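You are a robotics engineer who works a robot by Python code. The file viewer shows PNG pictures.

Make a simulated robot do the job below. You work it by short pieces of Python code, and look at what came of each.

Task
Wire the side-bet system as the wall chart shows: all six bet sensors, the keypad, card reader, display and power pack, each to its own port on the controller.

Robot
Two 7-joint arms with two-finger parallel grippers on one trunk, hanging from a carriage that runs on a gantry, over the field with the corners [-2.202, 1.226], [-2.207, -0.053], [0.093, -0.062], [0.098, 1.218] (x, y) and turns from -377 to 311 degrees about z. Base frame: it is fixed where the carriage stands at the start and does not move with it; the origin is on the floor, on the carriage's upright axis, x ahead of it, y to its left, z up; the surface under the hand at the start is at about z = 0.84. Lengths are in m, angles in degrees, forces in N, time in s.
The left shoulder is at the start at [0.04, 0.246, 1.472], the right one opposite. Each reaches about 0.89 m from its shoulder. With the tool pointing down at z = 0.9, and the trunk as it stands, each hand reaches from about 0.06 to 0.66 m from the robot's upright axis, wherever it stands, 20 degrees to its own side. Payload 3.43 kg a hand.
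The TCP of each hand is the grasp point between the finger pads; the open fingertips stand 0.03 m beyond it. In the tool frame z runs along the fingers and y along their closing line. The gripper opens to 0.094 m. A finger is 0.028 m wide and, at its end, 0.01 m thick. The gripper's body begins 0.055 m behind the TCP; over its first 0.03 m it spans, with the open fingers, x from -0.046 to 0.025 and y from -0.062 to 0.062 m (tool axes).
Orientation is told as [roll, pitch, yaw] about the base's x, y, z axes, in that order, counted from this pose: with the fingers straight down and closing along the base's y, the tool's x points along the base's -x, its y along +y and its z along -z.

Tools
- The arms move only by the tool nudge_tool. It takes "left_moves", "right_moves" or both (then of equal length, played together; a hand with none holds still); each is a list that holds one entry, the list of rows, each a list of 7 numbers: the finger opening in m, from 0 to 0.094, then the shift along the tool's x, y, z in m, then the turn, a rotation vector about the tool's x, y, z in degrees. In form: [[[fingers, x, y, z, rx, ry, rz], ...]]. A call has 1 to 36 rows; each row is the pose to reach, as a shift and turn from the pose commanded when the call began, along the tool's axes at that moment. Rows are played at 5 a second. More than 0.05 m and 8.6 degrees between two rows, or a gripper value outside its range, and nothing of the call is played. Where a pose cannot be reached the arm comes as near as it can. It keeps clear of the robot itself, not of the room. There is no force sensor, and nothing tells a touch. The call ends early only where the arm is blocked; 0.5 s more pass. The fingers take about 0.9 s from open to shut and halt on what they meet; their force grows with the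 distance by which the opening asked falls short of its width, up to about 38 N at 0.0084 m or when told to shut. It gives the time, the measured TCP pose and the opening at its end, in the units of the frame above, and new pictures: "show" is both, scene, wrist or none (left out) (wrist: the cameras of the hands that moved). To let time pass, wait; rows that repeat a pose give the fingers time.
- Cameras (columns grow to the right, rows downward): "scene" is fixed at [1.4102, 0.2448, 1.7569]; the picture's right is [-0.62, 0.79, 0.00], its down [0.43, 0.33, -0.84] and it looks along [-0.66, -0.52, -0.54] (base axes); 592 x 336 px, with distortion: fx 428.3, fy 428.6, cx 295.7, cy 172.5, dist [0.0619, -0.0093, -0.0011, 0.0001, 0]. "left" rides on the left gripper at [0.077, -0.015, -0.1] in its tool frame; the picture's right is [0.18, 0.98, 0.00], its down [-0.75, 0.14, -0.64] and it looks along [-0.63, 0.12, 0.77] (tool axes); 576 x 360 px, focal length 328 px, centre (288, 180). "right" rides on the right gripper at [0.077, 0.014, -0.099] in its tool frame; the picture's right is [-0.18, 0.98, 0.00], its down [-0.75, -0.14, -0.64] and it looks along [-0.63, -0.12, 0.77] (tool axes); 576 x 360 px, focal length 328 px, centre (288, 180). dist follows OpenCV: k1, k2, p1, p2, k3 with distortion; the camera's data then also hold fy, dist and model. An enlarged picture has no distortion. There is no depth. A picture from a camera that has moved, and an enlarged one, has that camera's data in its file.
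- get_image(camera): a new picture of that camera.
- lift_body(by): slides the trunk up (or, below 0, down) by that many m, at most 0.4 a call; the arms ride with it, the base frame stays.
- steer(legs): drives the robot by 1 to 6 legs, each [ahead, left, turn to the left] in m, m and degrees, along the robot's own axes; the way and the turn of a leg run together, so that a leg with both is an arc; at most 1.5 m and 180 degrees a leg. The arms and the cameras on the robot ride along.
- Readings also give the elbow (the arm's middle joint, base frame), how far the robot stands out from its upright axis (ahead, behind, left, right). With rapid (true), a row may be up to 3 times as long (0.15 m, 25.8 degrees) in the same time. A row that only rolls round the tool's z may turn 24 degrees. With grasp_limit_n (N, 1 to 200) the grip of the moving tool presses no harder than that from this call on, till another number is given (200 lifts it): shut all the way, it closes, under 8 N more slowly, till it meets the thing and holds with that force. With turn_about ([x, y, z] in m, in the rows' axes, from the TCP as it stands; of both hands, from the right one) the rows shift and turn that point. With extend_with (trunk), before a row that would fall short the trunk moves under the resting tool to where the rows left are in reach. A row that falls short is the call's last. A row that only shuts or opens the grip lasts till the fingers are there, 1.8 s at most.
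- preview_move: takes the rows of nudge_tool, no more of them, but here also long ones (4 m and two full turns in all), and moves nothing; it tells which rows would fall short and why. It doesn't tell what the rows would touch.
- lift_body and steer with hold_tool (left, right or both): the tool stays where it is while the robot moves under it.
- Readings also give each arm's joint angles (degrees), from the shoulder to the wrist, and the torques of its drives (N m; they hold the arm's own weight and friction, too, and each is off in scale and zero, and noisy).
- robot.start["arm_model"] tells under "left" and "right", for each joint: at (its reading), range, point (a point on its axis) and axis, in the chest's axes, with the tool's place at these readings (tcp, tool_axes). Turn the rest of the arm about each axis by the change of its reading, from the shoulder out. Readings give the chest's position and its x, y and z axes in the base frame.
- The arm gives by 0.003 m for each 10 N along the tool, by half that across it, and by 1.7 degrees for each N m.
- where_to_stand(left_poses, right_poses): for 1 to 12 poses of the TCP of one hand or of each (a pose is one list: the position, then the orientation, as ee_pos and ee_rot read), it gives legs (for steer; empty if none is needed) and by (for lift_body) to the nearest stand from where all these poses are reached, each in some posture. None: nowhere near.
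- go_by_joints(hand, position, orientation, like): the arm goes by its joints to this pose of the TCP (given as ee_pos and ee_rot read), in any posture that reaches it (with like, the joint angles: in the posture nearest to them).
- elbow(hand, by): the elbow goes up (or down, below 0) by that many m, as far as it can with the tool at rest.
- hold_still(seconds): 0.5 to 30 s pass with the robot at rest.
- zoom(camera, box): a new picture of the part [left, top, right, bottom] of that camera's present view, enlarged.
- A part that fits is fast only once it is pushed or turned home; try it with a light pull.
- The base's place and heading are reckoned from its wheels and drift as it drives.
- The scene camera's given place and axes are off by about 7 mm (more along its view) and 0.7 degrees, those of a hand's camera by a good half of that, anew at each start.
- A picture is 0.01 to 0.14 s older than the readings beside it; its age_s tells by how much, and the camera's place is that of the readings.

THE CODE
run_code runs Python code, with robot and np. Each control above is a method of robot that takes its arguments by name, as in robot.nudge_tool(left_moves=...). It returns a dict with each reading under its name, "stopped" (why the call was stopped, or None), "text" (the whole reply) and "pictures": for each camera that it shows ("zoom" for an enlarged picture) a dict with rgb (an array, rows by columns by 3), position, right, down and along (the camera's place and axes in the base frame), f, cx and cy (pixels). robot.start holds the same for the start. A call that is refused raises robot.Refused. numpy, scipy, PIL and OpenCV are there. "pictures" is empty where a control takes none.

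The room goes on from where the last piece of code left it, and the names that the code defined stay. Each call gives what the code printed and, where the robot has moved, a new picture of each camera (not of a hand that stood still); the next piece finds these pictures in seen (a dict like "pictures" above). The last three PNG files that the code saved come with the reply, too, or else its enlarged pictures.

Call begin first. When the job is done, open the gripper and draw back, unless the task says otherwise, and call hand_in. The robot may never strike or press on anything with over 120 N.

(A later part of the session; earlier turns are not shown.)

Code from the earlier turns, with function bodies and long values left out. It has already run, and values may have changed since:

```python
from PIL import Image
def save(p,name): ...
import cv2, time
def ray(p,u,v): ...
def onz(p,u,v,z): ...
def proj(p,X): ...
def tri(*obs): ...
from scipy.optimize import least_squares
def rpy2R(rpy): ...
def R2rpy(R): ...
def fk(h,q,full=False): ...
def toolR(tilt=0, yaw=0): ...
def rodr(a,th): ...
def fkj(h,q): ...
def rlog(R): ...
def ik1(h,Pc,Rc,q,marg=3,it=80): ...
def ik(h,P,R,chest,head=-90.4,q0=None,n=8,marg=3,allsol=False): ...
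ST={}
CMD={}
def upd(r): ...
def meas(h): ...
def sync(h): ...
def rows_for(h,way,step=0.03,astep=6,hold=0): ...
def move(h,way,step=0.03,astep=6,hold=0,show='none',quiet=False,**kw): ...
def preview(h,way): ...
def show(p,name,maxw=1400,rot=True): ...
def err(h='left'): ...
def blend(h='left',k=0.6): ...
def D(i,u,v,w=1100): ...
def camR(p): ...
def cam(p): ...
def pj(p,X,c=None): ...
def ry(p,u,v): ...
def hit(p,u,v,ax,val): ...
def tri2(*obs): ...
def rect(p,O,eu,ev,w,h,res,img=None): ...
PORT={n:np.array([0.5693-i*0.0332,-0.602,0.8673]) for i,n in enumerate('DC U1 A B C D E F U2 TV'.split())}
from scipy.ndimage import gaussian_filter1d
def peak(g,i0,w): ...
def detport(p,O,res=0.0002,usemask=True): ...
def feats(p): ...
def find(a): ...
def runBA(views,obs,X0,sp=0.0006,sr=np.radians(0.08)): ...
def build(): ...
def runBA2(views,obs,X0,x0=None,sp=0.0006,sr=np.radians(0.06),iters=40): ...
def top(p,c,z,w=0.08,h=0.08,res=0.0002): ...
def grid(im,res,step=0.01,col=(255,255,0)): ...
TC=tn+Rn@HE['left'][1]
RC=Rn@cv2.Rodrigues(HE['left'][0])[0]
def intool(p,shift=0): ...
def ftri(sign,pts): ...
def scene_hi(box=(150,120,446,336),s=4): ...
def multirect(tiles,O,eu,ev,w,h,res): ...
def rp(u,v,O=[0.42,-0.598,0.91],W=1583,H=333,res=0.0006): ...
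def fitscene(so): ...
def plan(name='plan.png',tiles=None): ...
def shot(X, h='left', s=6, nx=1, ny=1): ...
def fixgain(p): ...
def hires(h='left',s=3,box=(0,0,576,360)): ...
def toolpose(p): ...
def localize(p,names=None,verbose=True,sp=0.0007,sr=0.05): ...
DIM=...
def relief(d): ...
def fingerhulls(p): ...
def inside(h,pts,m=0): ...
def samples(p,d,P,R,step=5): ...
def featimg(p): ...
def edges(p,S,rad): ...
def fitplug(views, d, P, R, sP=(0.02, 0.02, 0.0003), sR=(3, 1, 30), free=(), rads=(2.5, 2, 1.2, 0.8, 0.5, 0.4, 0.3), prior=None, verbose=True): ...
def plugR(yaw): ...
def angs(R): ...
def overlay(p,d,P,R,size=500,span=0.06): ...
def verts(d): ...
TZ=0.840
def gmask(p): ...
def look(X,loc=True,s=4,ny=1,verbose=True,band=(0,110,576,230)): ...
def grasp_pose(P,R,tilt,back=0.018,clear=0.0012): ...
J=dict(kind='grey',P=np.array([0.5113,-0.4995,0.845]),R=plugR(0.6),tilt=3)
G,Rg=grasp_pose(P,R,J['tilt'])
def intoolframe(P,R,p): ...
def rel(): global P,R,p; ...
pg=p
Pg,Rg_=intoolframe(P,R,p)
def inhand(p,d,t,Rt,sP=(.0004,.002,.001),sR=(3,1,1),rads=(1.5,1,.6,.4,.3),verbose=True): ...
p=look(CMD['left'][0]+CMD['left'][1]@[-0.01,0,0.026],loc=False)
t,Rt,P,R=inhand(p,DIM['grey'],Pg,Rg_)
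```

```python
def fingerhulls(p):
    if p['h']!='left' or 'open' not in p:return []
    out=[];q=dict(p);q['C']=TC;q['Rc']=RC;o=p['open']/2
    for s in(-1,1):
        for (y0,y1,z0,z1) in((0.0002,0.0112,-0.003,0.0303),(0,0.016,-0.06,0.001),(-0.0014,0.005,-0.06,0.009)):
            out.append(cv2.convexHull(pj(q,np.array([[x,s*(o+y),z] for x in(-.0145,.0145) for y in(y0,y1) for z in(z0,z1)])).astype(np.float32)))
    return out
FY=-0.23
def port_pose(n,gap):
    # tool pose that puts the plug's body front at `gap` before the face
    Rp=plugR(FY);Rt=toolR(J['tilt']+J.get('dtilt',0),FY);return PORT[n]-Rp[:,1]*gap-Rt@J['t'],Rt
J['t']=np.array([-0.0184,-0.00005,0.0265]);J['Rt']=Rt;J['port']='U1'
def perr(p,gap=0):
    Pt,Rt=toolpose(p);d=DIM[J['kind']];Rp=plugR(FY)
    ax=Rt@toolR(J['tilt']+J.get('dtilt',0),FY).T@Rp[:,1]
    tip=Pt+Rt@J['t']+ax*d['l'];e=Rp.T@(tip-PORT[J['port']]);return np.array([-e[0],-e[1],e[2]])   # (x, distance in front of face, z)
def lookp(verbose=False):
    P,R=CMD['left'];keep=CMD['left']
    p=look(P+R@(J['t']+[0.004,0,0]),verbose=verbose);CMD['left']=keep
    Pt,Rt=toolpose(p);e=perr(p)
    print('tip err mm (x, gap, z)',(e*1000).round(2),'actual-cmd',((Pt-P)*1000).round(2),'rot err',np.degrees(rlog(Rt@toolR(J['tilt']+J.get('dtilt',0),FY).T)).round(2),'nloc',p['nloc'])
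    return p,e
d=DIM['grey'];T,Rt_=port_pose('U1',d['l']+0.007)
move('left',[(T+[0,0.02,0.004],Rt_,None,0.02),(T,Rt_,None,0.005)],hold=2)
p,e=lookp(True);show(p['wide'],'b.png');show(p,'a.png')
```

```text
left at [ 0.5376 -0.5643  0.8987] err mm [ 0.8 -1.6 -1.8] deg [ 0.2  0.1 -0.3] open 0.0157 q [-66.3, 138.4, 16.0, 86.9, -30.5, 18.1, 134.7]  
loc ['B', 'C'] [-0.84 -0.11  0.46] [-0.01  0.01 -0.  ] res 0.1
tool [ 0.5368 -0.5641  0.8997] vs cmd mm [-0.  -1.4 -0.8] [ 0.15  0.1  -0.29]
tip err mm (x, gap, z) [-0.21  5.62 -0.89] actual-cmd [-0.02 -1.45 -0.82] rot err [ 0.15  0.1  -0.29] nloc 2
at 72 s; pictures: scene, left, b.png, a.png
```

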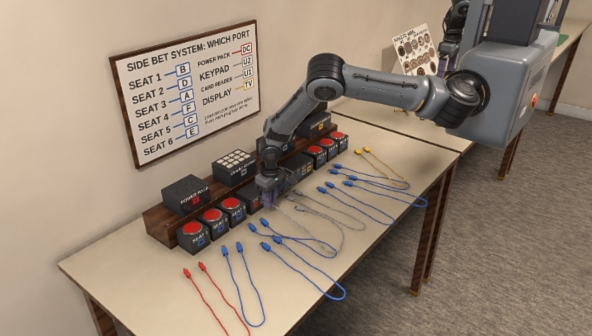

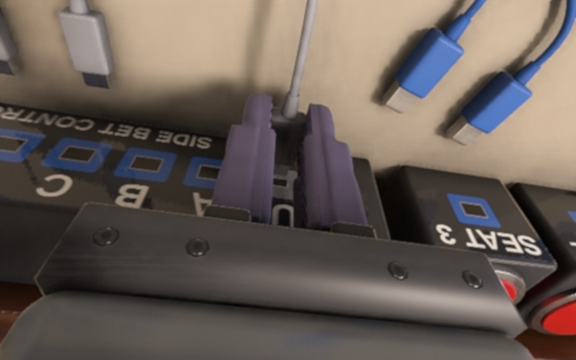

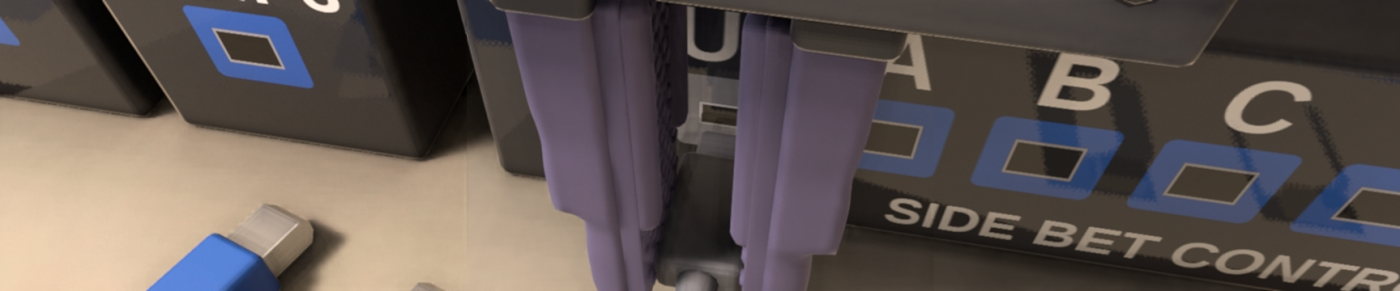

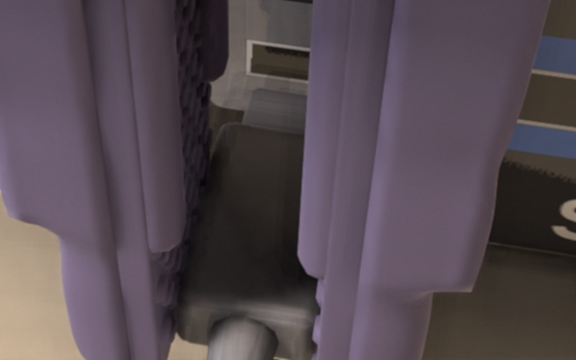

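```python
KIND={n:'blue' for n in PORT};KIND.update(DC='red',PP='red',U1='grey',U2='grey',KP='grey',CR='grey',TV='yellow',DP='yellow')
HOLE=dict(blue=(.013,.009),grey=(.013,.0055),yellow=(.015,.0055),red=(.0065,.0065))
DONE=[]
def portedges(n):
    E=[]
    for (w,h),pol,m in(((.0253,.0225),-1,.003),(HOLE[KIND[n]],1,.0008)):
        if pol==1 and n in DONE:continue
        if pol==1 and KIND[n]=='red':
            E+=[(w/2*np.cos(a),w/2*np.sin(a),np.cos(a),np.sin(a),pol) for a in np.linspace(0,2*np.pi,20,endpoint=False)];continue
        for s in(-1,1):
            E+=[(a,s*h/2,0,s,pol) for a in np.arange(-w/2+m,w/2-m+1e-6,0.001)]+[(s*w/2,a,s,0,pol) for a in np.arange(-h/2+m,h/2-m+1e-6,0.001)]
    E=np.array(E);return PORT[n]+np.c_[E[:,0],-0.004*E[:,0],E[:,1]],np.c_[E[:,2],0*E[:,0],E[:,3]],E[:,4]
def plughull(p,d,P,R):
    V,nb=verts(d);return [cv2.convexHull(pj(p,P+V@R.T).astype(np.float32)),cv2.convexHull(pj(p,P+relief(d)@R.T).astype(np.float32))]
def localize(ps,verbose=True,sp=0.0008,sr=0.05,rads=(2.0,1.2,.7,.4,.3),held=None,names=None):
    if isinstance(ps,dict):ps=[ps]
    C0,R0=cam(ps[0]);data=[]
    for p in ps:
        p['C'],p['Rc']=C0,R0;M=gmask(p).copy();H,W=M.shape
        for n in DONE:
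            if (PORT[n]-C0)@R0[:,2]>0.07:
                for h_ in plughull(p,DIM[KIND[n]],PORT[n],plugR(FY)): cv2.fillConvexPoly(M,h_.astype(np.int32),0)
        if held is not None:
            Pt,Rt=toolpose(p)
            for h_ in plughull(p,held[0],Pt+Rt@held[1],Rt@held[2]): cv2.fillConvexPoly(M,h_.astype(np.int32),0)
        M=cv2.erode(M,np.ones((5,5),np.uint8));I=np.sqrt(cv2.GaussianBlur(p['rgb'].astype(np.float32),(0,0),0.6).max(2)+5)
        E=[portedges(n)+(n,) for n in (names or PORT) if (PORT[n]-C0)@R0[:,2]>0.05]
        data.append((p,M,I,np.vstack([e[0] for e in E]),np.vstack([e[1] for e in E]),np.concatenate([e[2] for e in E]),np.concatenate([[e[3]]*len(e[2]) for e in E])))
    x=np.zeros(6);cx=lambda x:(C0+x[:3],cv2.Rodrigues(x[3:])[0]@R0)
    for rad in rads:
        ob=[]
        for p,M,I,X,N,pol,nm in data:
            c=cx(x);uv=pj(p,X,c);H,W=M.shape;ok=(uv[:,0]>6)&(uv[:,0]<W-6)&(uv[:,1]>6)&(uv[:,1]<H-6);ok[ok]=M[uv[ok,1].astype(int),uv[ok,0].astype(int)]>0
            if not ok.any():continue
            X,N,pol,uv,nm=X[ok],N[ok],pol[ok],uv[ok],nm[ok]
            tg=pj(p,X+np.cross(N,[0,1,0])*1e-3,c)-uv;tg/=np.linalg.norm(tg,axis=1,keepdims=True);n=np.c_[tg[:,1],-tg[:,0]];n*=np.sign(((pj(p,X+N*1e-3,c)-uv)*n).sum(1))[:,None]
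            k=p['f']/np.linalg.norm(X-c[0],axis=1)/1000;rp_=max(2,rad*np.median(k));t=np.arange(-rp_-3,rp_+3.01,.5);acc=0
            for j in(-1.5,0,1.5):
                q=(uv[:,None]+j*tg[:,None]+t[None,:,None]*n[:,None]-.5).astype(np.float32);acc=acc+cv2.remap(I,q[...,0],q[...,1],cv2.INTER_LINEAR,borderMode=cv2.BORDER_REPLICATE)/3
            g=gaussian_filter1d(acc,1.3,axis=1,order=1)*2*pol[:,None];gw=g*np.exp(-.5*(t/rp_)**2);gw[:,:6]=0;gw[:,-6:]=0;i=gw.argmax(1).clip(1,len(t)-2);a=np.arange(len(X))
            den=g[a,i-1]-2*g[a,i]+g[a,i+1];off=np.clip(np.where(den<-1e-9,.5*(g[a,i-1]-g[a,i+1])/np.minimum(den,-1e-9),0),-1,1)
            w=np.clip((g[a,i]-0.1)/0.25,0,1);ob.append((p,X,n,uv+(t[i]+off*.5)[:,None]*n,w,k,nm))
        if not ob:
            if verbose:print('no ports')
            return []
        def f(x,raw=False):
            r_=np.concatenate([((pj(p,X,cx(x))-e)*n).sum(1)/k for p,X,n,e,w,k,nm in ob]);w=np.concatenate([o[4] for o in ob])
            if raw:return r_,w
            c=max(0.07,rad*0.2);return np.r_[w*np.sign(r_)*c*np.sqrt(np.log1p((r_/c)**2))/0.2,x[:3]/sp,x[3:]/np.radians(sr)]
        o=least_squares(f,x,x_scale=1e-3,max_nfev=15);x=o.x
    r_,w=f(x,True);nm=np.concatenate([o_[6] for o_ in ob]);good=(abs(r_)<0.15)&(w>.3);sd=np.sqrt(np.diag(np.linalg.inv(o.jac.T@o.jac)))
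    for p in ps: p['C'],p['Rc']=cx(x)
    used=[(str(n),int((good&(nm==n)).sum())) for n in np.unique(nm) if (good&(nm==n)).sum()>=6]
    if verbose:print('loc',used,'inl %.2f'%(good.sum()/max(1,(w>.3).sum())),(x[:3]*1000).round(2),np.degrees(x[3:]).round(2),'sd',(sd[:3]*1000).round(2))
    return used
def look(X,loc=True,s=4,ny=1,verbose=True,band=(0,120,576,240),held=None):
    p=shot(X,s=s,ny=ny);p['nloc']=0
    if loc:
        w=hires(s=3,box=band);ob=localize([p,w],verbose=verbose,held=held);p['wide']=w;p['nloc']=sum(o[1] for o in ob)
    P,R=toolpose(p)
    if verbose:print('tool',P.round(4),'vs cmd mm',((P-CMD['left'][0])*1000).round(1),np.degrees(rlog(R@CMD['left'][1].T)).round(2))
    return p
def lookp(verbose=False,band=None):
    P,R=CMD['left']
    p=look(P+R@(J['t']+[0.004,0,0]),verbose=verbose,held=(DIM[J['kind']],J['t'],J['Rt']),band=band or J.get('band',(0,120,576,240)))
    Pt,Rt=toolpose(p);e=perr(p)
    print('tip err mm (x, gap, z)',(e*1000).round(2),'actual-cmd',((Pt-P)*1000).round(2),'rot err',np.degrees(rlog(Rt@toolR(J['tilt']+J.get('dtilt',0),FY).T)).round(2),'nloc',p['nloc'])
    return p,e
p,e=lookp(True)
T0=CMD['left'][0].copy()
def dither(T,amps=(2,1.5,1,0.6,0.3),dirs=((1,0.5,1),(-1,-0.5,-1),(1,-0.5,-1),(-1,0.5,1))):
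    way=[]
    for k,a in enumerate(amps):
        for s in range(2): way.append((T+np.array(dirs[(2*k+s)%4])*a/1000,None))
    return way+[(T,None)]
for k in range(2):
    move('left',dither(T0+[0,0.002,0]),hold=2,quiet=True);p,e=lookp()
move('left',dither(T0+[0.0005,0.002,0.0005]),hold=2,quiet=True);p,e=lookp()
move('left',[(T0+[0.0005,0.0,0.0005],None,None,0.0005)],hold=2,quiet=True);p,e=lookp();show(p,'a.png')
```

```text
loc [('A', 33), ('B', 85), ('C', 66), ('D', 24), ('S3', 86), ('U1', 35)] inl 0.62 [-0.93 -0.3   0.47] [-0.    0.02 -0.01] sd [0.13 0.11 0.1 ]
tool [ 0.5366 -0.5643  0.8997] vs cmd mm [-0.1 -1.6 -0.8] [ 0.15  0.11 -0.3 ]
tip err mm (x, gap, z) [-0.34  5.44 -0.89] actual-cmd [-0.14 -1.62 -0.81] rot err [ 0.15  0.11 -0.3 ] nloc 329
tip err mm (x, gap, z) [-0.37  7.77 -1.97] actual-cmd [-0.16 -1.29 -1.9 ] rot err [ 0.15  0.13 -0.3 ] nloc 344
tip err mm (x, gap, z) [-0.14  7.42 -2.85] actual-cmd [ 0.05 -1.64 -2.78] rot err [ 0.13  0.11 -0.28] nloc 320
tip err mm (x, gap, z) [ 1.25  7.54 -2.5 ] actual-cmd [ 0.94 -1.54 -2.92] rot err [ 0.16  0.11 -0.29] nloc 326
tip err mm (x, gap, z) [ 0.59  5.92 -1.26] actual-cmd [ 0.28 -1.15 -1.68] rot err [ 0.15  0.12 -0.29] nloc 335
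at 81 s; pictures: scene, a.png
```

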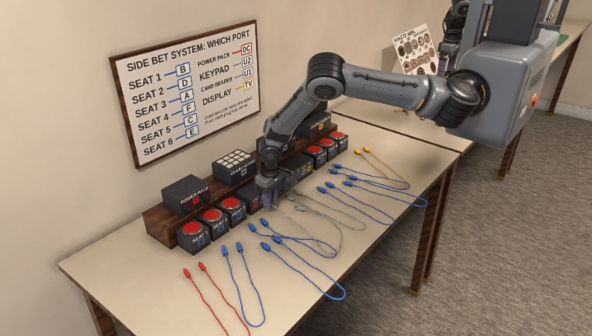

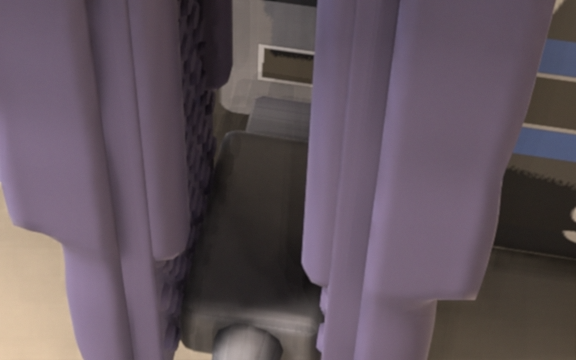

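```python
def approach(e,gaps=(0.003,0.0013),tol=0.00045,n=7,gain=0.7):
    p=None
    for k in range(n):
        g=gaps[min(k,len(gaps)-1)]
        if k>=len(gaps)-1 and e[1]<gaps[-1]+0.0008 and max(abs(e[0]),abs(e[2]))<tol:break
        dy=g-e[1]
        if abs(dy)<0.0005:dy=0
        dl=np.array([-gain*e[0],dy*0.85,-gain*e[2]])
        move('left',[(CMD['left'][0]+dl,None,None,max(0.0007,np.linalg.norm(dl)/5))],hold=1,quiet=True);p,e=lookp()
    return p,e
p,e=approach(e)
def drawport(p,name='a.png',size=600,span=0.05):
    Pt,Rt=toolpose(p);d=DIM[J['kind']];P=Pt+Rt@J['t'];R=Rt@J['Rt']
    im=overlay(p,d,P,R,size,span);c=pj(p,P-R[:,1]*0.008);k=size/(span*p['f']/np.linalg.norm(P-cam(p)[0]))
    for u,v in size/2-k*(pj(p,portedges(J['port'])[0])-c): cv2.circle(im,(int(round(u)),int(round(v))),1,(255,0,0),-1)
    return im
Image.fromarray(drawport(p)).save('a.png')
```

```text
tip err mm (x, gap, z) [ 0.73  3.58 -1.37] actual-cmd [ 0.8  -0.99 -2.68] rot err [ 0.13  0.1  -0.25] nloc 309
tip err mm (x, gap, z) [-0.62  1.37  0.18] actual-cmd [-0.03 -1.27 -2.08] rot err [ 0.16  0.12 -0.26] nloc 322
tip err mm (x, gap, z) [-0.27  0.55  0.77] actual-cmd [-0.12 -2.05 -1.42] rot err [ 0.06  0.1  -0.26] nloc 309
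tip err mm (x, gap, z) [0.3  1.06 0.88] actual-cmd [ 0.29 -2.19 -0.76] rot err [ 0.09  0.12 -0.29] nloc 319
tip err mm (x, gap, z) [-0.58  1.58 -1.35] actual-cmd [-0.4  -1.68 -2.35] rot err [ 0.11  0.11 -0.26] nloc 294
tip err mm (x, gap, z) [0.72 2.11 0.79] actual-cmd [ 0.51 -1.14 -1.16] rot err [ 0.1   0.11 -0.3 ] nloc 311
tip err mm (x, gap, z) [-0.32  1.27 -0.92] actual-cmd [-0.03 -1.31 -2.3 ] rot err [ 0.13  0.11 -0.28] nloc 303
at 87 s; pictures: scene, left, a.png
```

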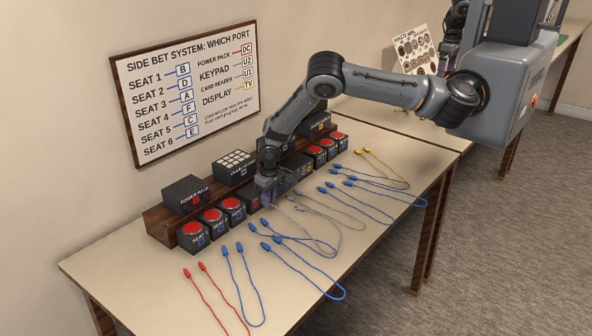

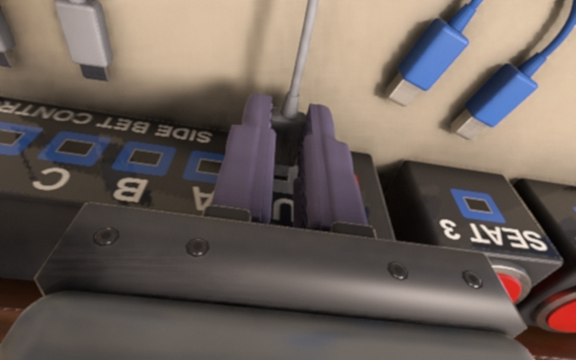

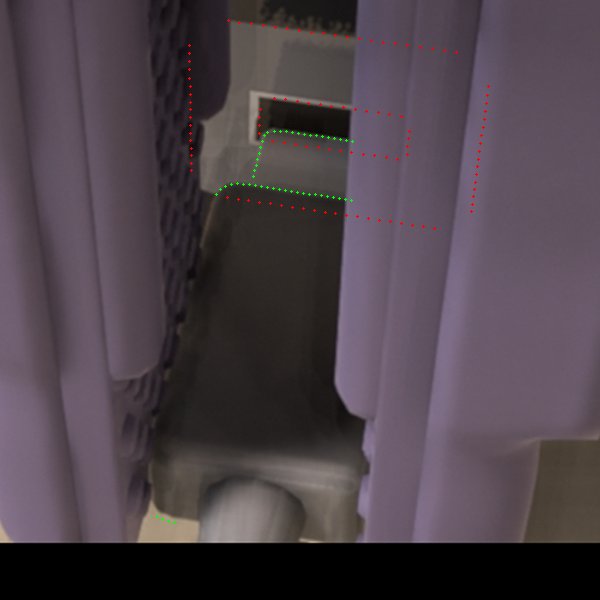

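```python
def toolcrop(p,size=500):
    q=dict(p);q['C']=TC;q['Rc']=RC
    return grid(rect(q,[-0.004,0,J['t'][2]-DIM[J['kind']]['H']/2],[0,-1,0],[1,0,0],0.04,0.066,0.0001),0.0001,0.005)
a=[toolcrop(pg),toolcrop(p)]
move('left',[(CMD['left'][0]+[0,-0.0045,0.0002],None,None,0.001)],hold=1,quiet=True);p,e=lookp();print(ST['left_joint torques'])
a.append(toolcrop(p));Image.fromarray(np.hstack(a)).save('b.png');Image.fromarray(drawport(p)).save('a.png')
```

```text
tip err mm (x, gap, z) [ 0.49 -1.19  0.6 ] actual-cmd [ 0.76  0.7  -0.95] rot err [ 0.2   0.1  -0.28] nloc 295
[16.63, 4.43, 6.23, -3.73, 0.9, -0.64, 0.23]
at 89 s; pictures: scene, b.png, a.png
```

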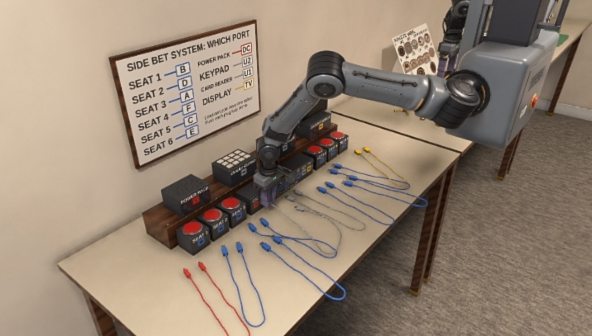

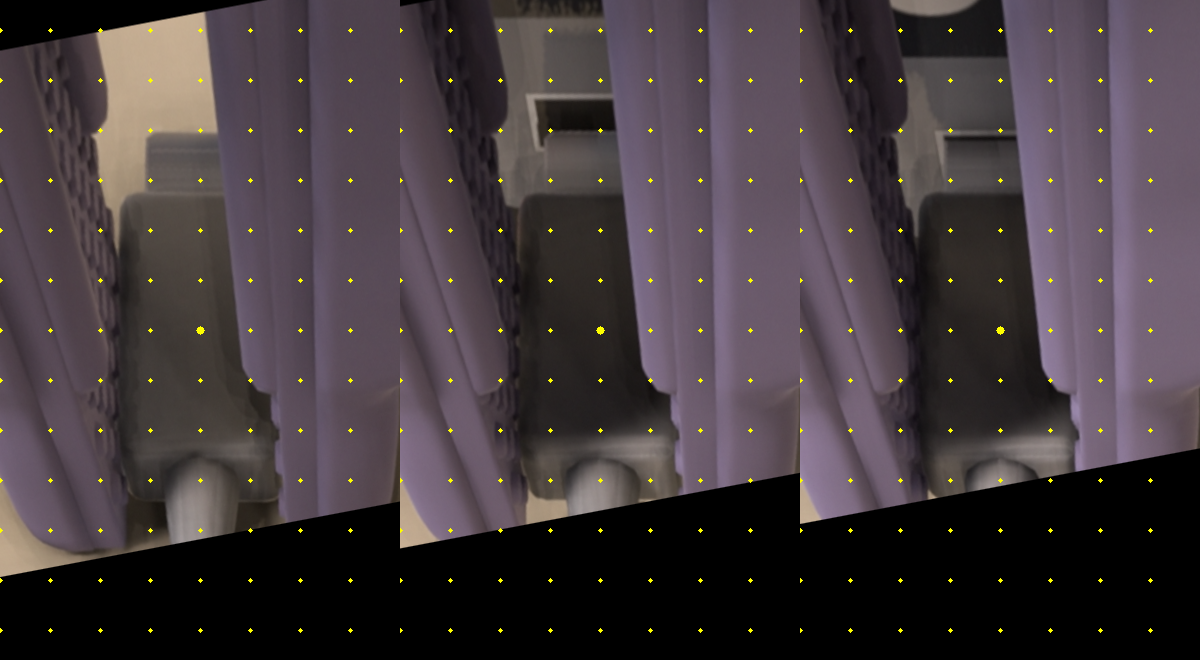

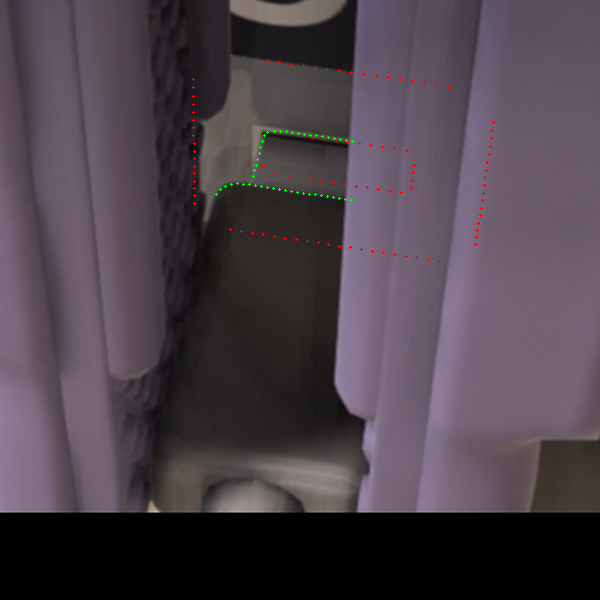

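```python
move('left',[(CMD['left'][0]+[0,-0.004,0],None,None,0.001)],hold=1,quiet=True);p,e=lookp();print(ST['left_joint torques'])
Image.fromarray(np.hstack([drawport(p,size=660),toolcrop(p)])).save('a.png')
```

```text
tip err mm (x, gap, z) [ 0.17 -3.39  0.6 ] actual-cmd [ 0.49  2.38 -0.81] rot err [ 0.48  0.19 -0.31] nloc 306
[17.6, 4.67, 6.91, -5.77, 1.6, -1.78, 0.2]
at 90 s; pictures: scene, a.png
```

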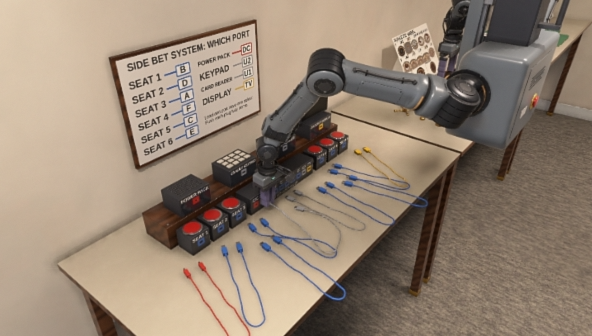

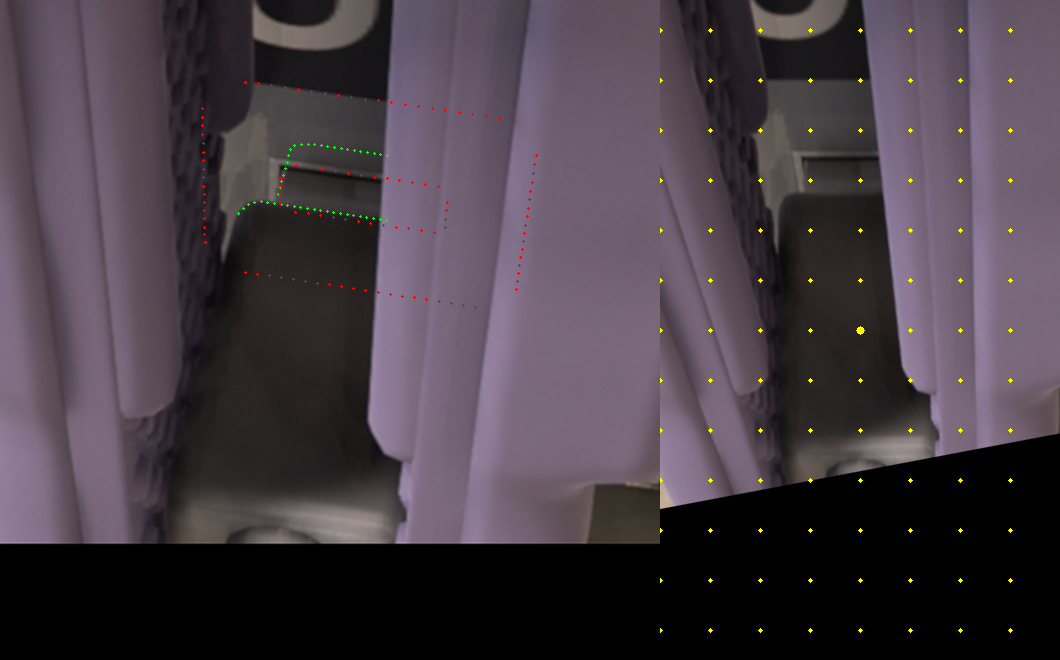

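```python
def lookp(verbose=False,band=None):
    P,R=CMD['left'];Pm,Rm=meas('left')
    p=look(Pm+Rm@(J['t']+[0.011,0,0]),verbose=verbose,held=(DIM[J['kind']],J['t'],J['Rt']),band=band or J.get('band',(0,120,576,240)))
    Pt,Rt=toolpose(p);e=perr(p)
    print('tip (x,gap,z)',(e*1000).round(2),'act-cmd',((Pt-P)*1000).round(1),'rot',np.degrees(rlog(Rt@toolR(J['tilt']+J.get('dtilt',0),FY).T)).round(1),'n',p['nloc'],'tq',ST['left_joint torques'][3:6])
    return p,e
for k in range(2):
    move('left',[(CMD['left'][0]+[0,-0.0035,0],None,None,0.001)],hold=1,quiet=True);p,e=lookp()
Image.fromarray(np.hstack([drawport(p,size=660),toolcrop(p)])).save('a.png')
```

```text
tip (x,gap,z) [ 0.2  -4.15  0.62] act-cmd [ 0.5  5.1 -0.7] rot [ 0.6  0.2 -0.2] n 295 tq [-6.72, 1.89, -1.96]
tip (x,gap,z) [ 0.18 -8.23  0.6 ] act-cmd [ 0.4  4.5 -0.7] rot [ 0.7  0.2 -0.2] n 278 tq [-6.89, 1.64, -2.06]
at 92 s; pictures: scene, left, a.png
```

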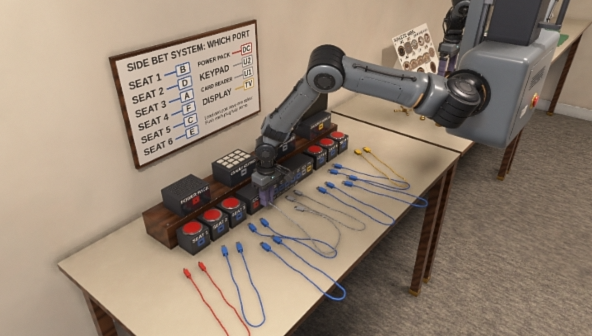

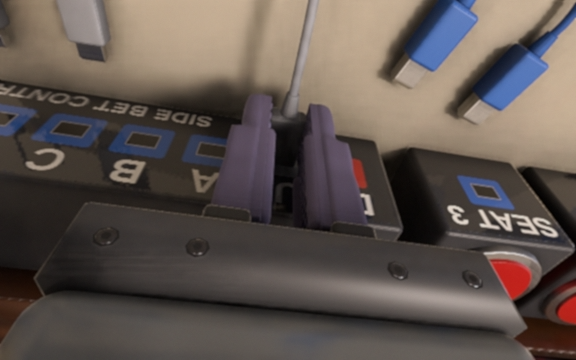

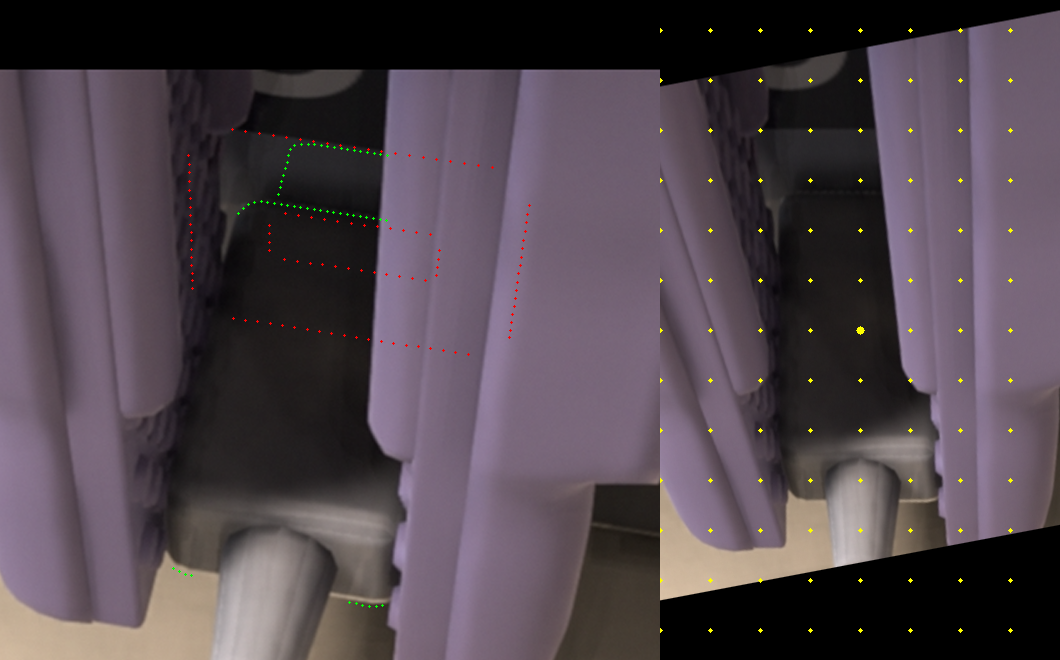

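```python
for k in range(2):
    move('left',[(CMD['left'][0]+[0,-0.003,0],None,None,0.001)],hold=1,quiet=True);p,e=lookp()
Image.fromarray(np.hstack([drawport(p,size=660),toolcrop(p)])).save('a.png')
```

```text
tip (x,gap,z) [ 0.17 -8.26  0.57] act-cmd [ 0.4  7.3 -0.6] rot [ 1.   0.2 -0.1] n 269 tq [-8.3, 2.13, -2.57]
tip (x,gap,z) [ 0.17 -8.27  0.59] act-cmd [ 0.4 10.2 -0.5] rot [ 1.1  0.3 -0.1] n 302 tq [-9.41, 2.35, -2.88]
at 93 s; pictures: scene, a.png
```

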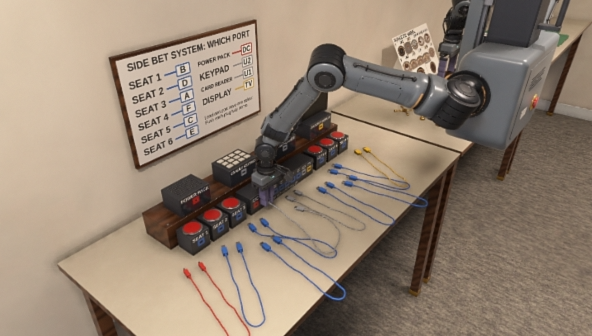

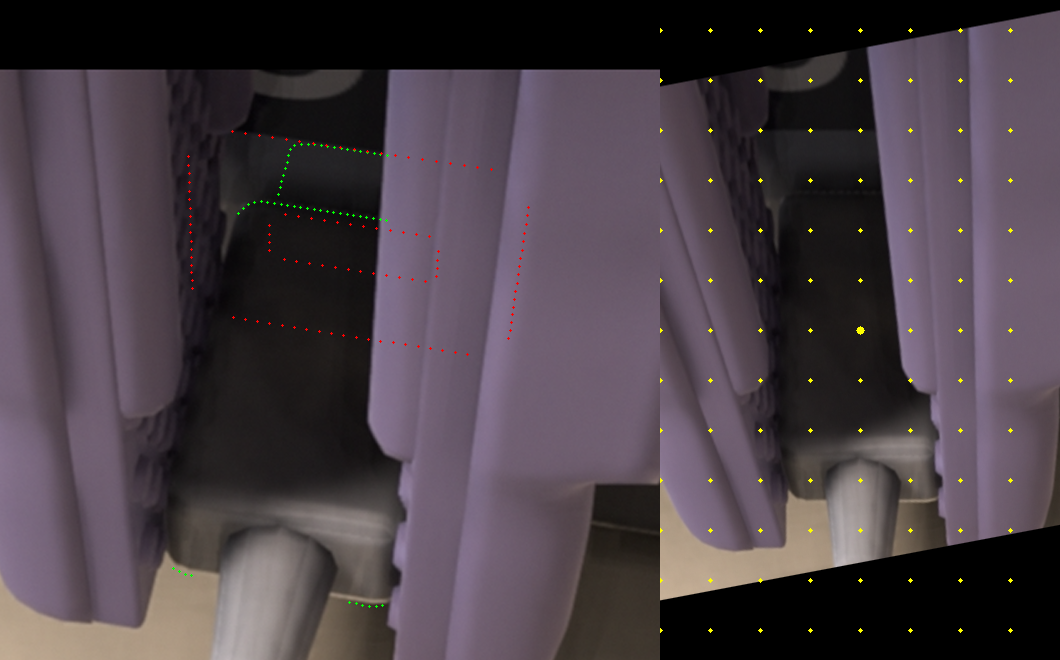

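```python
move('left',[(CMD['left'][0]+[0,-0.004,0],None,None,0.001)],hold=1,quiet=True);p,e=lookp()
lag=toolpose(p)[0]-CMD['left'][0]
move('left',[(CMD['left'][0]+[0,lag[1]+0.0015,0],None,None,0.003)],hold=2,quiet=True);p,e=lookp()
move('left',[(CMD['left'][0]+[0,0.002,0],None,None,0.001)],hold=2,quiet=True);p,e=lookp()
Image.fromarray(np.hstack([drawport(p,size=660),toolcrop(p)])).save('a.png')
```

```text
tip (x,gap,z) [ 0.2 -8.3  0.6] act-cmd [ 0.4 14.2 -0.5] rot [1.  0.3 0. ] n 259 tq [-10.31, 2.71, -3.5]
tip (x,gap,z) [ 0.19 -8.25  0.78] act-cmd [ 0.3 -0.8 -1.1] rot [-0.5  0.1  0. ] n 274 tq [-2.51, -0.6, 0.49]
tip (x,gap,z) [ 0.07 -7.3   0.76] act-cmd [ 0.1 -1.8 -1.1] rot [-0.5  0.   0. ] n 287 tq [-1.15, -0.8, 0.93]
at 97 s; pictures: scene, a.png
```

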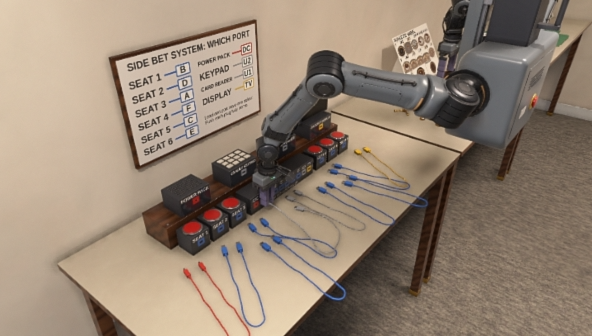

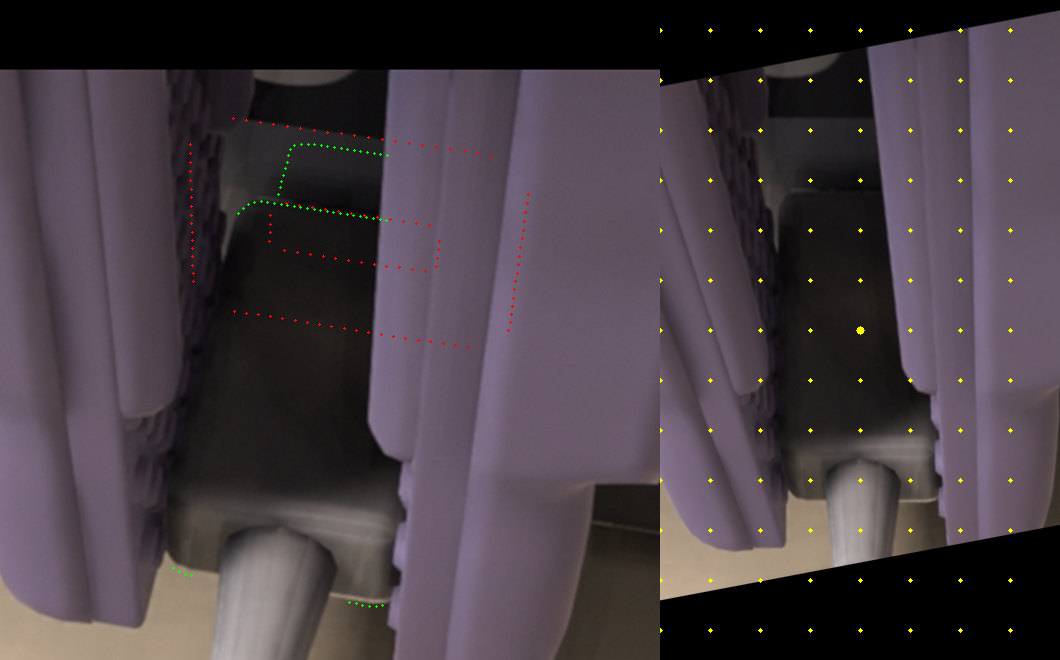

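```python
move('left',[(CMD['left'][0]+[0,-0.012,0],None,None,0.0015)],hold=1,quiet=True);p,e=lookp()
lag=toolpose(p)[0]-CMD['left'][0]
move('left',[(CMD['left'][0]+[0,lag[1]-0.003,0],None,None,0.002)],hold=1,quiet=True);p,e=lookp()
move('left',[(None,None,0.024)],hold=2,quiet=True);p,e=lookp()
move('left',[(CMD['left'][0]+[0,0.003,0.01],None,None,0.004),(CMD['left'][0]+[0,0.003,0.035],None,None,0.012),(None,None,0.06)],hold=1);blend()
DONE.append('U1')
def checkplug(n,name='a.png',verbose=True):
    d=DIM[KIND[n]];p=look(PORT[n]+[0,0.012,0],verbose=False,band=(0,100,576,220))
    _,P,R,q=fitplug([p],d,PORT[n],plugR(FY),sP=(.0005,.003,.0003),sR=(2,1,2),rads=(2,1.2,.8,.5,.3),verbose=False)
    print(n,'body front minus port mm',((P-PORT[n])*1000).round(2),'angles',angs(R).round(1),'inl %.2f'%q,'nloc',p['nloc'])
    return p,overlay(p,d,P,R,600)
p,im=checkplug('U1');Image.fromarray(im).save('a.png');show(p['wide'],'b.png')
z=robot.zoom(camera='scene',box=[235,180,295,225]);save(z['pictures']['zoom'],'c.png')
```

```text
tip (x,gap,z) [ 0.19 -8.21  0.69] act-cmd [ 0.3  8.7 -0.6] rot [0.8 0.2 0. ] n 267 tq [-7.97, 1.82, -1.96]
tip (x,gap,z) [ 0.14 -8.27  0.74] act-cmd [ 0.1  3.2 -0.8] rot [ 0.2 -0.   0.1] n 295 tq [-4.3, 0.63, -0.11]
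tip (x,gap,z) [-0.44 -8.06  3.43] act-cmd [-0.2  3.4  1.9] rot [ 0.2  0.2 -0.2] n 234 tq [-3.37, 0.27, -0.28]
left at [ 0.5366 -0.576   0.9378] err mm [-0.1  2.2  0.6] deg [ 0.1  0.1 -0.1] open 0.0596 q [-61.1, 139.6, 14.3, 87.5, -32.2, 21.7, 135.2]  
U1 body front minus port mm [ 0.25  1.21 -0.02] angles [-5.4 -0.3 -0.1] inl 0.83 nloc 437
at 103 s; pictures: scene, left, a.png, b.png, c.png
```

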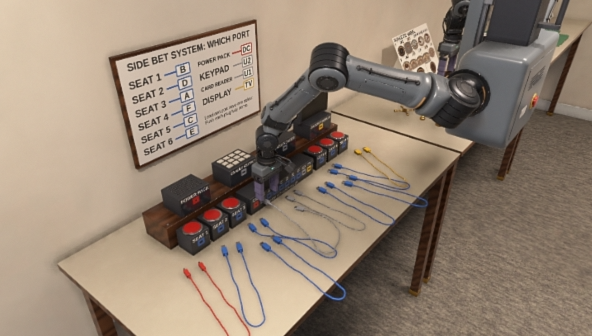

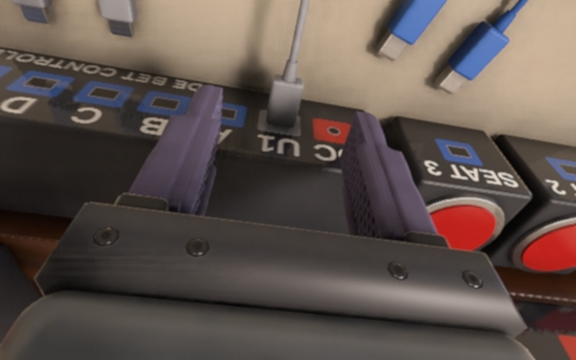

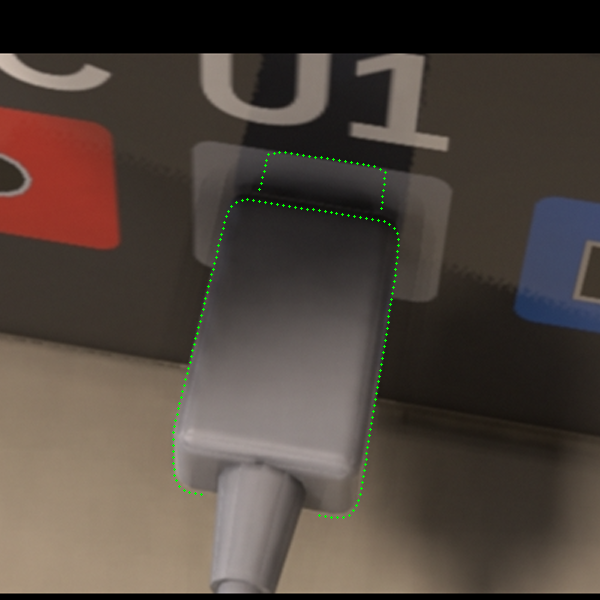

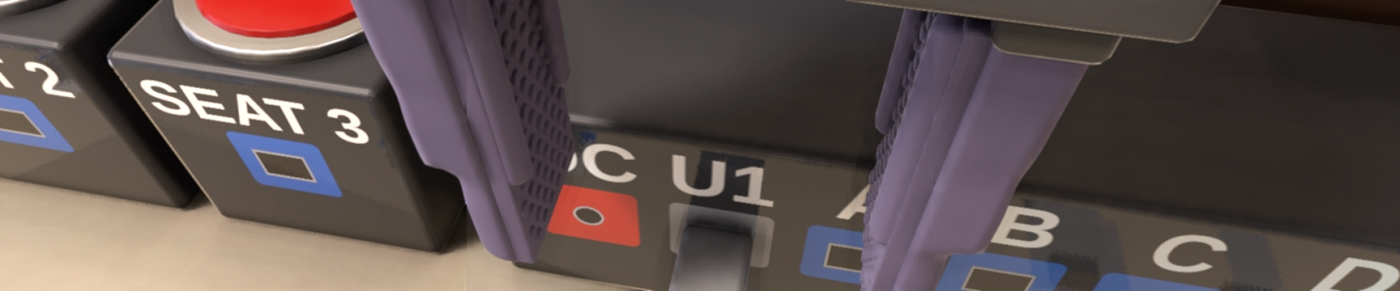

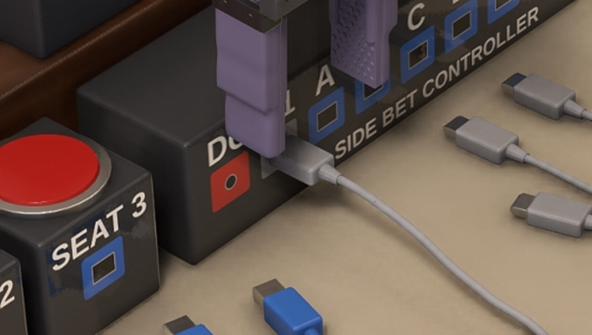

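```python
def topview(x,y=-0.598,z=1.07,tilt=-15,yaw=0):
    R=toolR(tilt,yaw);C=np.array([x,y+0.006,0]);T=C-R@TC;T[2]=z;return T,R
T,Rt=topview(0.5366)
way=[([0.5366,-0.57,1.07],toolR(0)),(T,Rt)]
preview('left',way)
move('left',way,hold=2);blend()
p=shot(PORT['U1']+[0,0.012,0],s=6);print(cam(p)[0]);show(p,'a.png')
Image.fromarray(grid(rect(p,PORT['U1']+[0,0.012,0.004],[-1,0,0],[0,1,0],0.06,0.05,0.0001),0.0001,0.004)).save('b.png')
z=robot.zoom(camera='scene',box=[245,185,285,215]);save(z['pictures']['zoom'],'c.png')
```

```text
left hand would fall short: row 5 (row 5: joint 1, 2 at its end (1 is at the shoulder); short by 0.021 m and 5.0 degrees; another posture of the arm reaches the last pose; with extend_with the robot looks for a place from which the rows are in reach)
left at [ 0.5478 -0.6181  1.0702] err mm [-2.  24.2  0.2] deg [-4.9  0.2 -0.2] open 0.0596 q [-66.1, 146.9, 33.6, 56.6, -76.0, 42.9, 104.9]  
[ 0.53502806 -0.55782474  1.18905802]
at 105 s; pictures: scene, left, a.png, b.png, c.png
```

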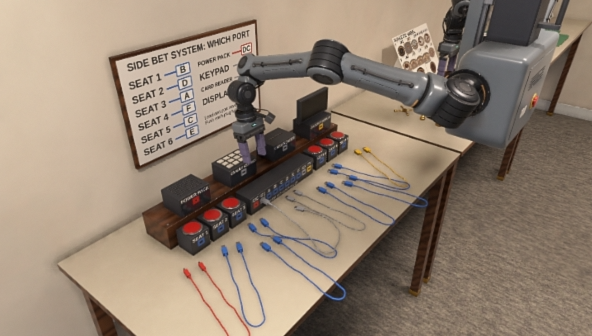

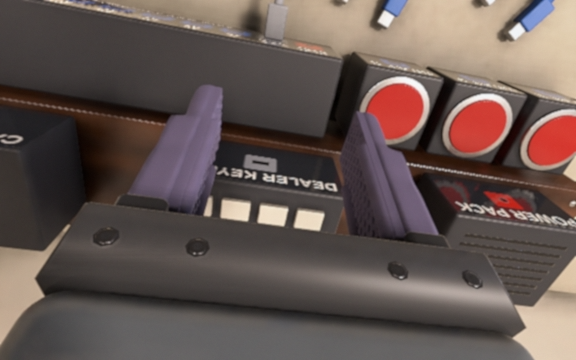

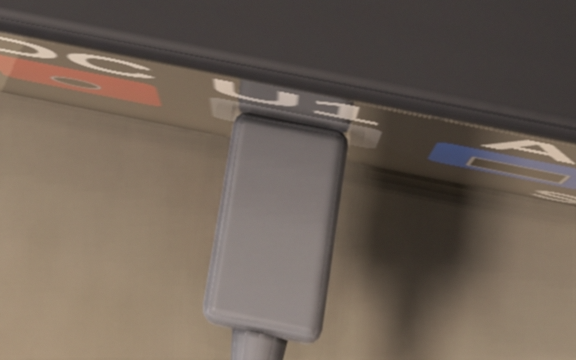

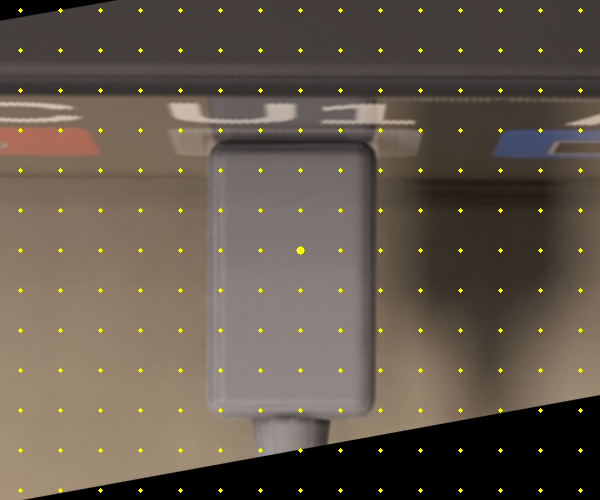

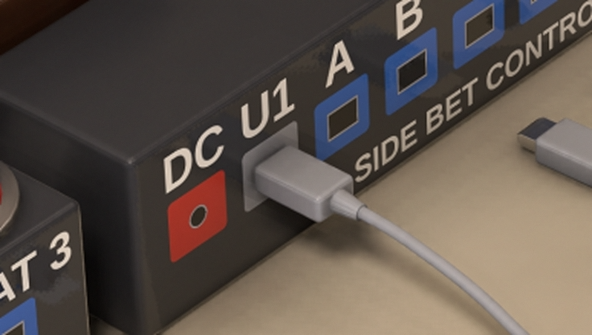

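```python
sync('left')
class Abort(Exception):pass
def go(way,step=0.03,hold=1,k=0.35,check=True,quiet=True,astep=6):
    rows,P,R,g=rows_for('left',way,0.05,8)
    if check:
        t=robot.preview_move(left_moves=[rows[:36]])['text']
        if 'every row is in reach' not in t: print(t);raise Abort('reach')
    r=move('left',way,step=step,hold=hold,quiet=quiet,astep=astep)
    e=np.linalg.norm(meas('left')[0]-CMD['left'][0])
    if r['stopped'] or e>0.008: print(r['text']);sync('left');raise Abort('short %.4f'%e)
    blend(k=k);return r
def tablefit(p,kind,P,R,first=True):
    d=DIM[kind];P=np.array([P[0],P[1],TZ+d['H']/2]);R=plugR(angs(R)[2])
    if first:
        best=None
        for dx,dy in((0,0),(.003,0),(-.003,0),(0,.003),(0,-.003)):
            o=fitplug([p],d,P+[dx,dy,0],R,sP=(.01,.01,.0007),sR=(1,1,10),verbose=False)
            if best is None or o[3]>best[3]:best=o
            if best[3]>0.75:break
    else: best=fitplug([p],d,P,R,sP=(.01,.01,.0007),sR=(1,1,10),verbose=False)
    _,P,R,q=best;print('plug',P.round(4),angs(R).round(1),'q %.2f'%q,'in tool',(intoolframe(P,R,p)[0]*1000).round(1));return P,R,q
def hover(kind,xy,yaw,tilt=3,opening=None,via=(),h=0.025):
    J.clear();J.update(kind=kind,tilt=tilt);d=DIM[kind];P=np.array([xy[0],xy[1],TZ+d['H']/2]);R=plugR(yaw);op=opening or d['W']+0.013
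    G,Rg=grasp_pose(P,R,tilt)
    go(list(via)+[(G+[0,0,max(0.06,h)],Rg,op),(G+[0,0,h],Rg,None,0.012)],hold=2)
    p=look(P-R[:,1]*0.008,loc=False,verbose=False);P,R,q=tablefit(p,kind,P,R);J.update(P=P,R=R,q=q,ph=p)
    return overlay(p,d,P,R)
def grab(clear=None,lift=0.035,back=0.018):
    kind=J['kind'];d=DIM[kind];P,R=J['P'],J['R'];clear=clear or (0.0015 if d['H']<0.011 else 0.002)
    G,Rg=grasp_pose(P,R,J['tilt'],back,clear)
    go([(G+[0,0,0.014],Rg,None,0.006),(G,Rg,None,0.004)],hold=2,check=False,k=0.2)
    for k in range(4):
        p=look(P-R[:,1]*0.008,loc=False,verbose=False);P,R,q=tablefit(p,kind,P,R,False)
        G,Rg=grasp_pose(P,R,J['tilt'],back,clear);G[2]+=P[2]-TZ-d['H']/2;e=G-toolpose(p)[0]
        if q<0.5: J['im']=overlay(p,d,P,R);raise Abort('poor fit')
        if np.linalg.norm(e[:2])<0.0018 and abs(e[2])<0.0012 or k==3:break
        move('left',[(CMD['left'][0]+0.6*e,None,None,0.001)],hold=1,quiet=True)
    t,Rt=intoolframe(P,R,p);J['pre']=p;im0=overlay(p,d,P,R)
    Rw=toolpose(p)[1];a=Rw[:,0];yawt=np.degrees(np.arctan2(-a[0],a[1]));J['dtilt']=np.degrees(np.arcsin(-a[2]))-J['tilt']
    Rt=Rw.T@plugR(yawt);t[1]=0
    r=move('left',[(None,None,0.0)],hold=1,quiet=True);print('opening',r['left_opening'])
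    if abs(r['left_opening']-(d['W']-0.001))>0.002: J['im']=im0;raise Abort('grip width')
    go([(CMD['left'][0]+[0,0,lift],None,None,0.01)],hold=2,check=False)
    Pm,Rm=meas('left');p=look(Pm+Rm@(t+[0.011,0,0]),loc=False,verbose=False)
    # keep the height in the fingers from the table view; fit the rest
    t2,Rt2,P,R=inhand(p,d,t,Rt,sP=(.0004,.002,.0002),sR=(1,.3,.3),verbose=False)
    print('in hand',(t2*1000).round(2),'was',(t*1000).round(2),'pitch change',round(np.degrees(rlog(Rt.T@Rt2))[0],1),'dtilt',round(J['dtilt'],2))
    J.update(t=t2,Rt=Rt,pl=p);return np.hstack([im0,overlay(p,d,P,R)])
def carry(n,via=(),gap=0.007,up=0.02):
    J['port']=n;d=DIM[J['kind']];assert KIND[n]==J['kind'];T,Rt=port_pose(n,d['l']+gap)
    go([(w,Rt,None,0.02) for w in via]+[(T+[0,0.012,up],Rt,None,0.02),(T+[0,0.004,0],Rt,None,0.006),(T,Rt,None,0.002)],hold=2,k=0.2)
    p,e=lookp();J['e']=e;J['p']=p;return np.hstack([drawport(p,size=660),toolcrop(p)])
def insert(press=0.012,release=True,rel_open=0.0065):
    d=DIM[J['kind']];e=J['e'];n=J['port'];hist=[toolpose(J['p'])[0]-CMD['left'][0]]
    ax=plugR(FY)[:,1]
    for k in range(6):
        g=0.003 if e[1]>0.0045 else 0.0015
        if k and e[1]<0.0027 and max(abs(e[0]),abs(e[2]))<0.0007:break
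        if k>=4 and max(abs(e[0]),abs(e[2]))<0.0011:break
        off=np.mean(hist[-3:],0)   # mean offset of the arm from its command
        T=port_pose(n,d['l']+g)[0]-off;T[1]=max(T[1],CMD['left'][0][1]-(e[1]-g)-0.0003)
        move('left',[(T,None,None,0.001)],hold=1,quiet=True);p,e=lookp();hist.append(toolpose(p)[0]-CMD['left'][0])
        if p['nloc']<25:raise Abort('poor localisation')
    off=np.mean(hist[-4:],0);T=port_pose(n,0)[0]-off;J['T']=T;J['off']=off;last=e[1]
    for g in [d['l']-0.0035,d['l']-0.008]+[x for x in (-0.0005,-0.006,-press) if x<d['l']-0.0105]:
        move('left',[(T-ax*g,None,None,0.0012)],hold=1,quiet=True);p,e=lookp();J['p']=p;J['e']=e
        if g<d['l']-0.007 and e[1]>-0.0017: 
            move('left',[(T-ax*(d['l']+0.002),None,None,0.002)],hold=1,quiet=True);J['pf']=p;J['p'],J['e']=lookp();raise Abort('did not enter')
    if e[1]>-d['l']+0.0016: raise Abort('not home')
    im=np.hstack([drawport(p,size=660),toolcrop(p)])
    if release: letgo(rel_open)
    return im
def letgo(rel_open=0.0065,up=0.045):
    d=DIM[J['kind']];lag=toolpose(J['p'])[0]-CMD['left'][0]-J['off']
    move('left',[(CMD['left'][0]+[0,lag[1]-0.0035,0],None,None,0.002)],hold=1,quiet=True)
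    move('left',[(None,None,d['W']+rel_open)],hold=2,quiet=True)
    P=CMD['left'][0];go([(P+[0,0.003,0.008],None,None,0.004),(P+[0,0.004,0.022],None,None,0.007),(P+[0,0.006,up],None,None,0.012),(None,None,0.06)],hold=2,check=False)
    if J['port'] not in DONE:DONE.append(J['port'])
_samples=samples
def samples(p,d,P,R,step=5):
    S=_samples(p,d,P,R,step)
    return S[S[:,7]==0] if d.get('nometal') else S
def checkplug(n):
    d=dict(DIM[KIND[n]],nometal=1);p=look(PORT[n]+[0,0.012,0],verbose=False,band=(0,100,576,220))
    _,P,R,q=fitplug([p],d,PORT[n],plugR(FY),sP=(.0005,.003,.0002),sR=(1,1,2),rads=(2,1.2,.8,.5,.3),verbose=False)
    print(n,'body front minus port mm',((P-PORT[n])*1000).round(2),'angles',angs(R).round(1),'inl %.2f'%q,'nloc',p['nloc'])
    return overlay(p,d,P,R,660)
def out(im,name='a.png'): Image.fromarray(np.ascontiguousarray(im)).save(name)
go([([0.55,-0.52,1.06],toolR(5)),([0.56,-0.48,0.99],toolR(5,-10))]);blend(k=0.6)
out(hover('blue',(0.596,-0.5467),-16.8));plan('b.png');print(ST['left_joint angles'])
```

```text
plug [ 0.5954 -0.5468  0.8461] [ -0.4   1.7 -17.1] q 0.80 in tool [-15.6   0.9  53.1]
[-65.8, 125.4, 20.5, 85.6, -38.4, 16.3, 104.4]
at 109 s; pictures: scene, left, a.png, b.png
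```

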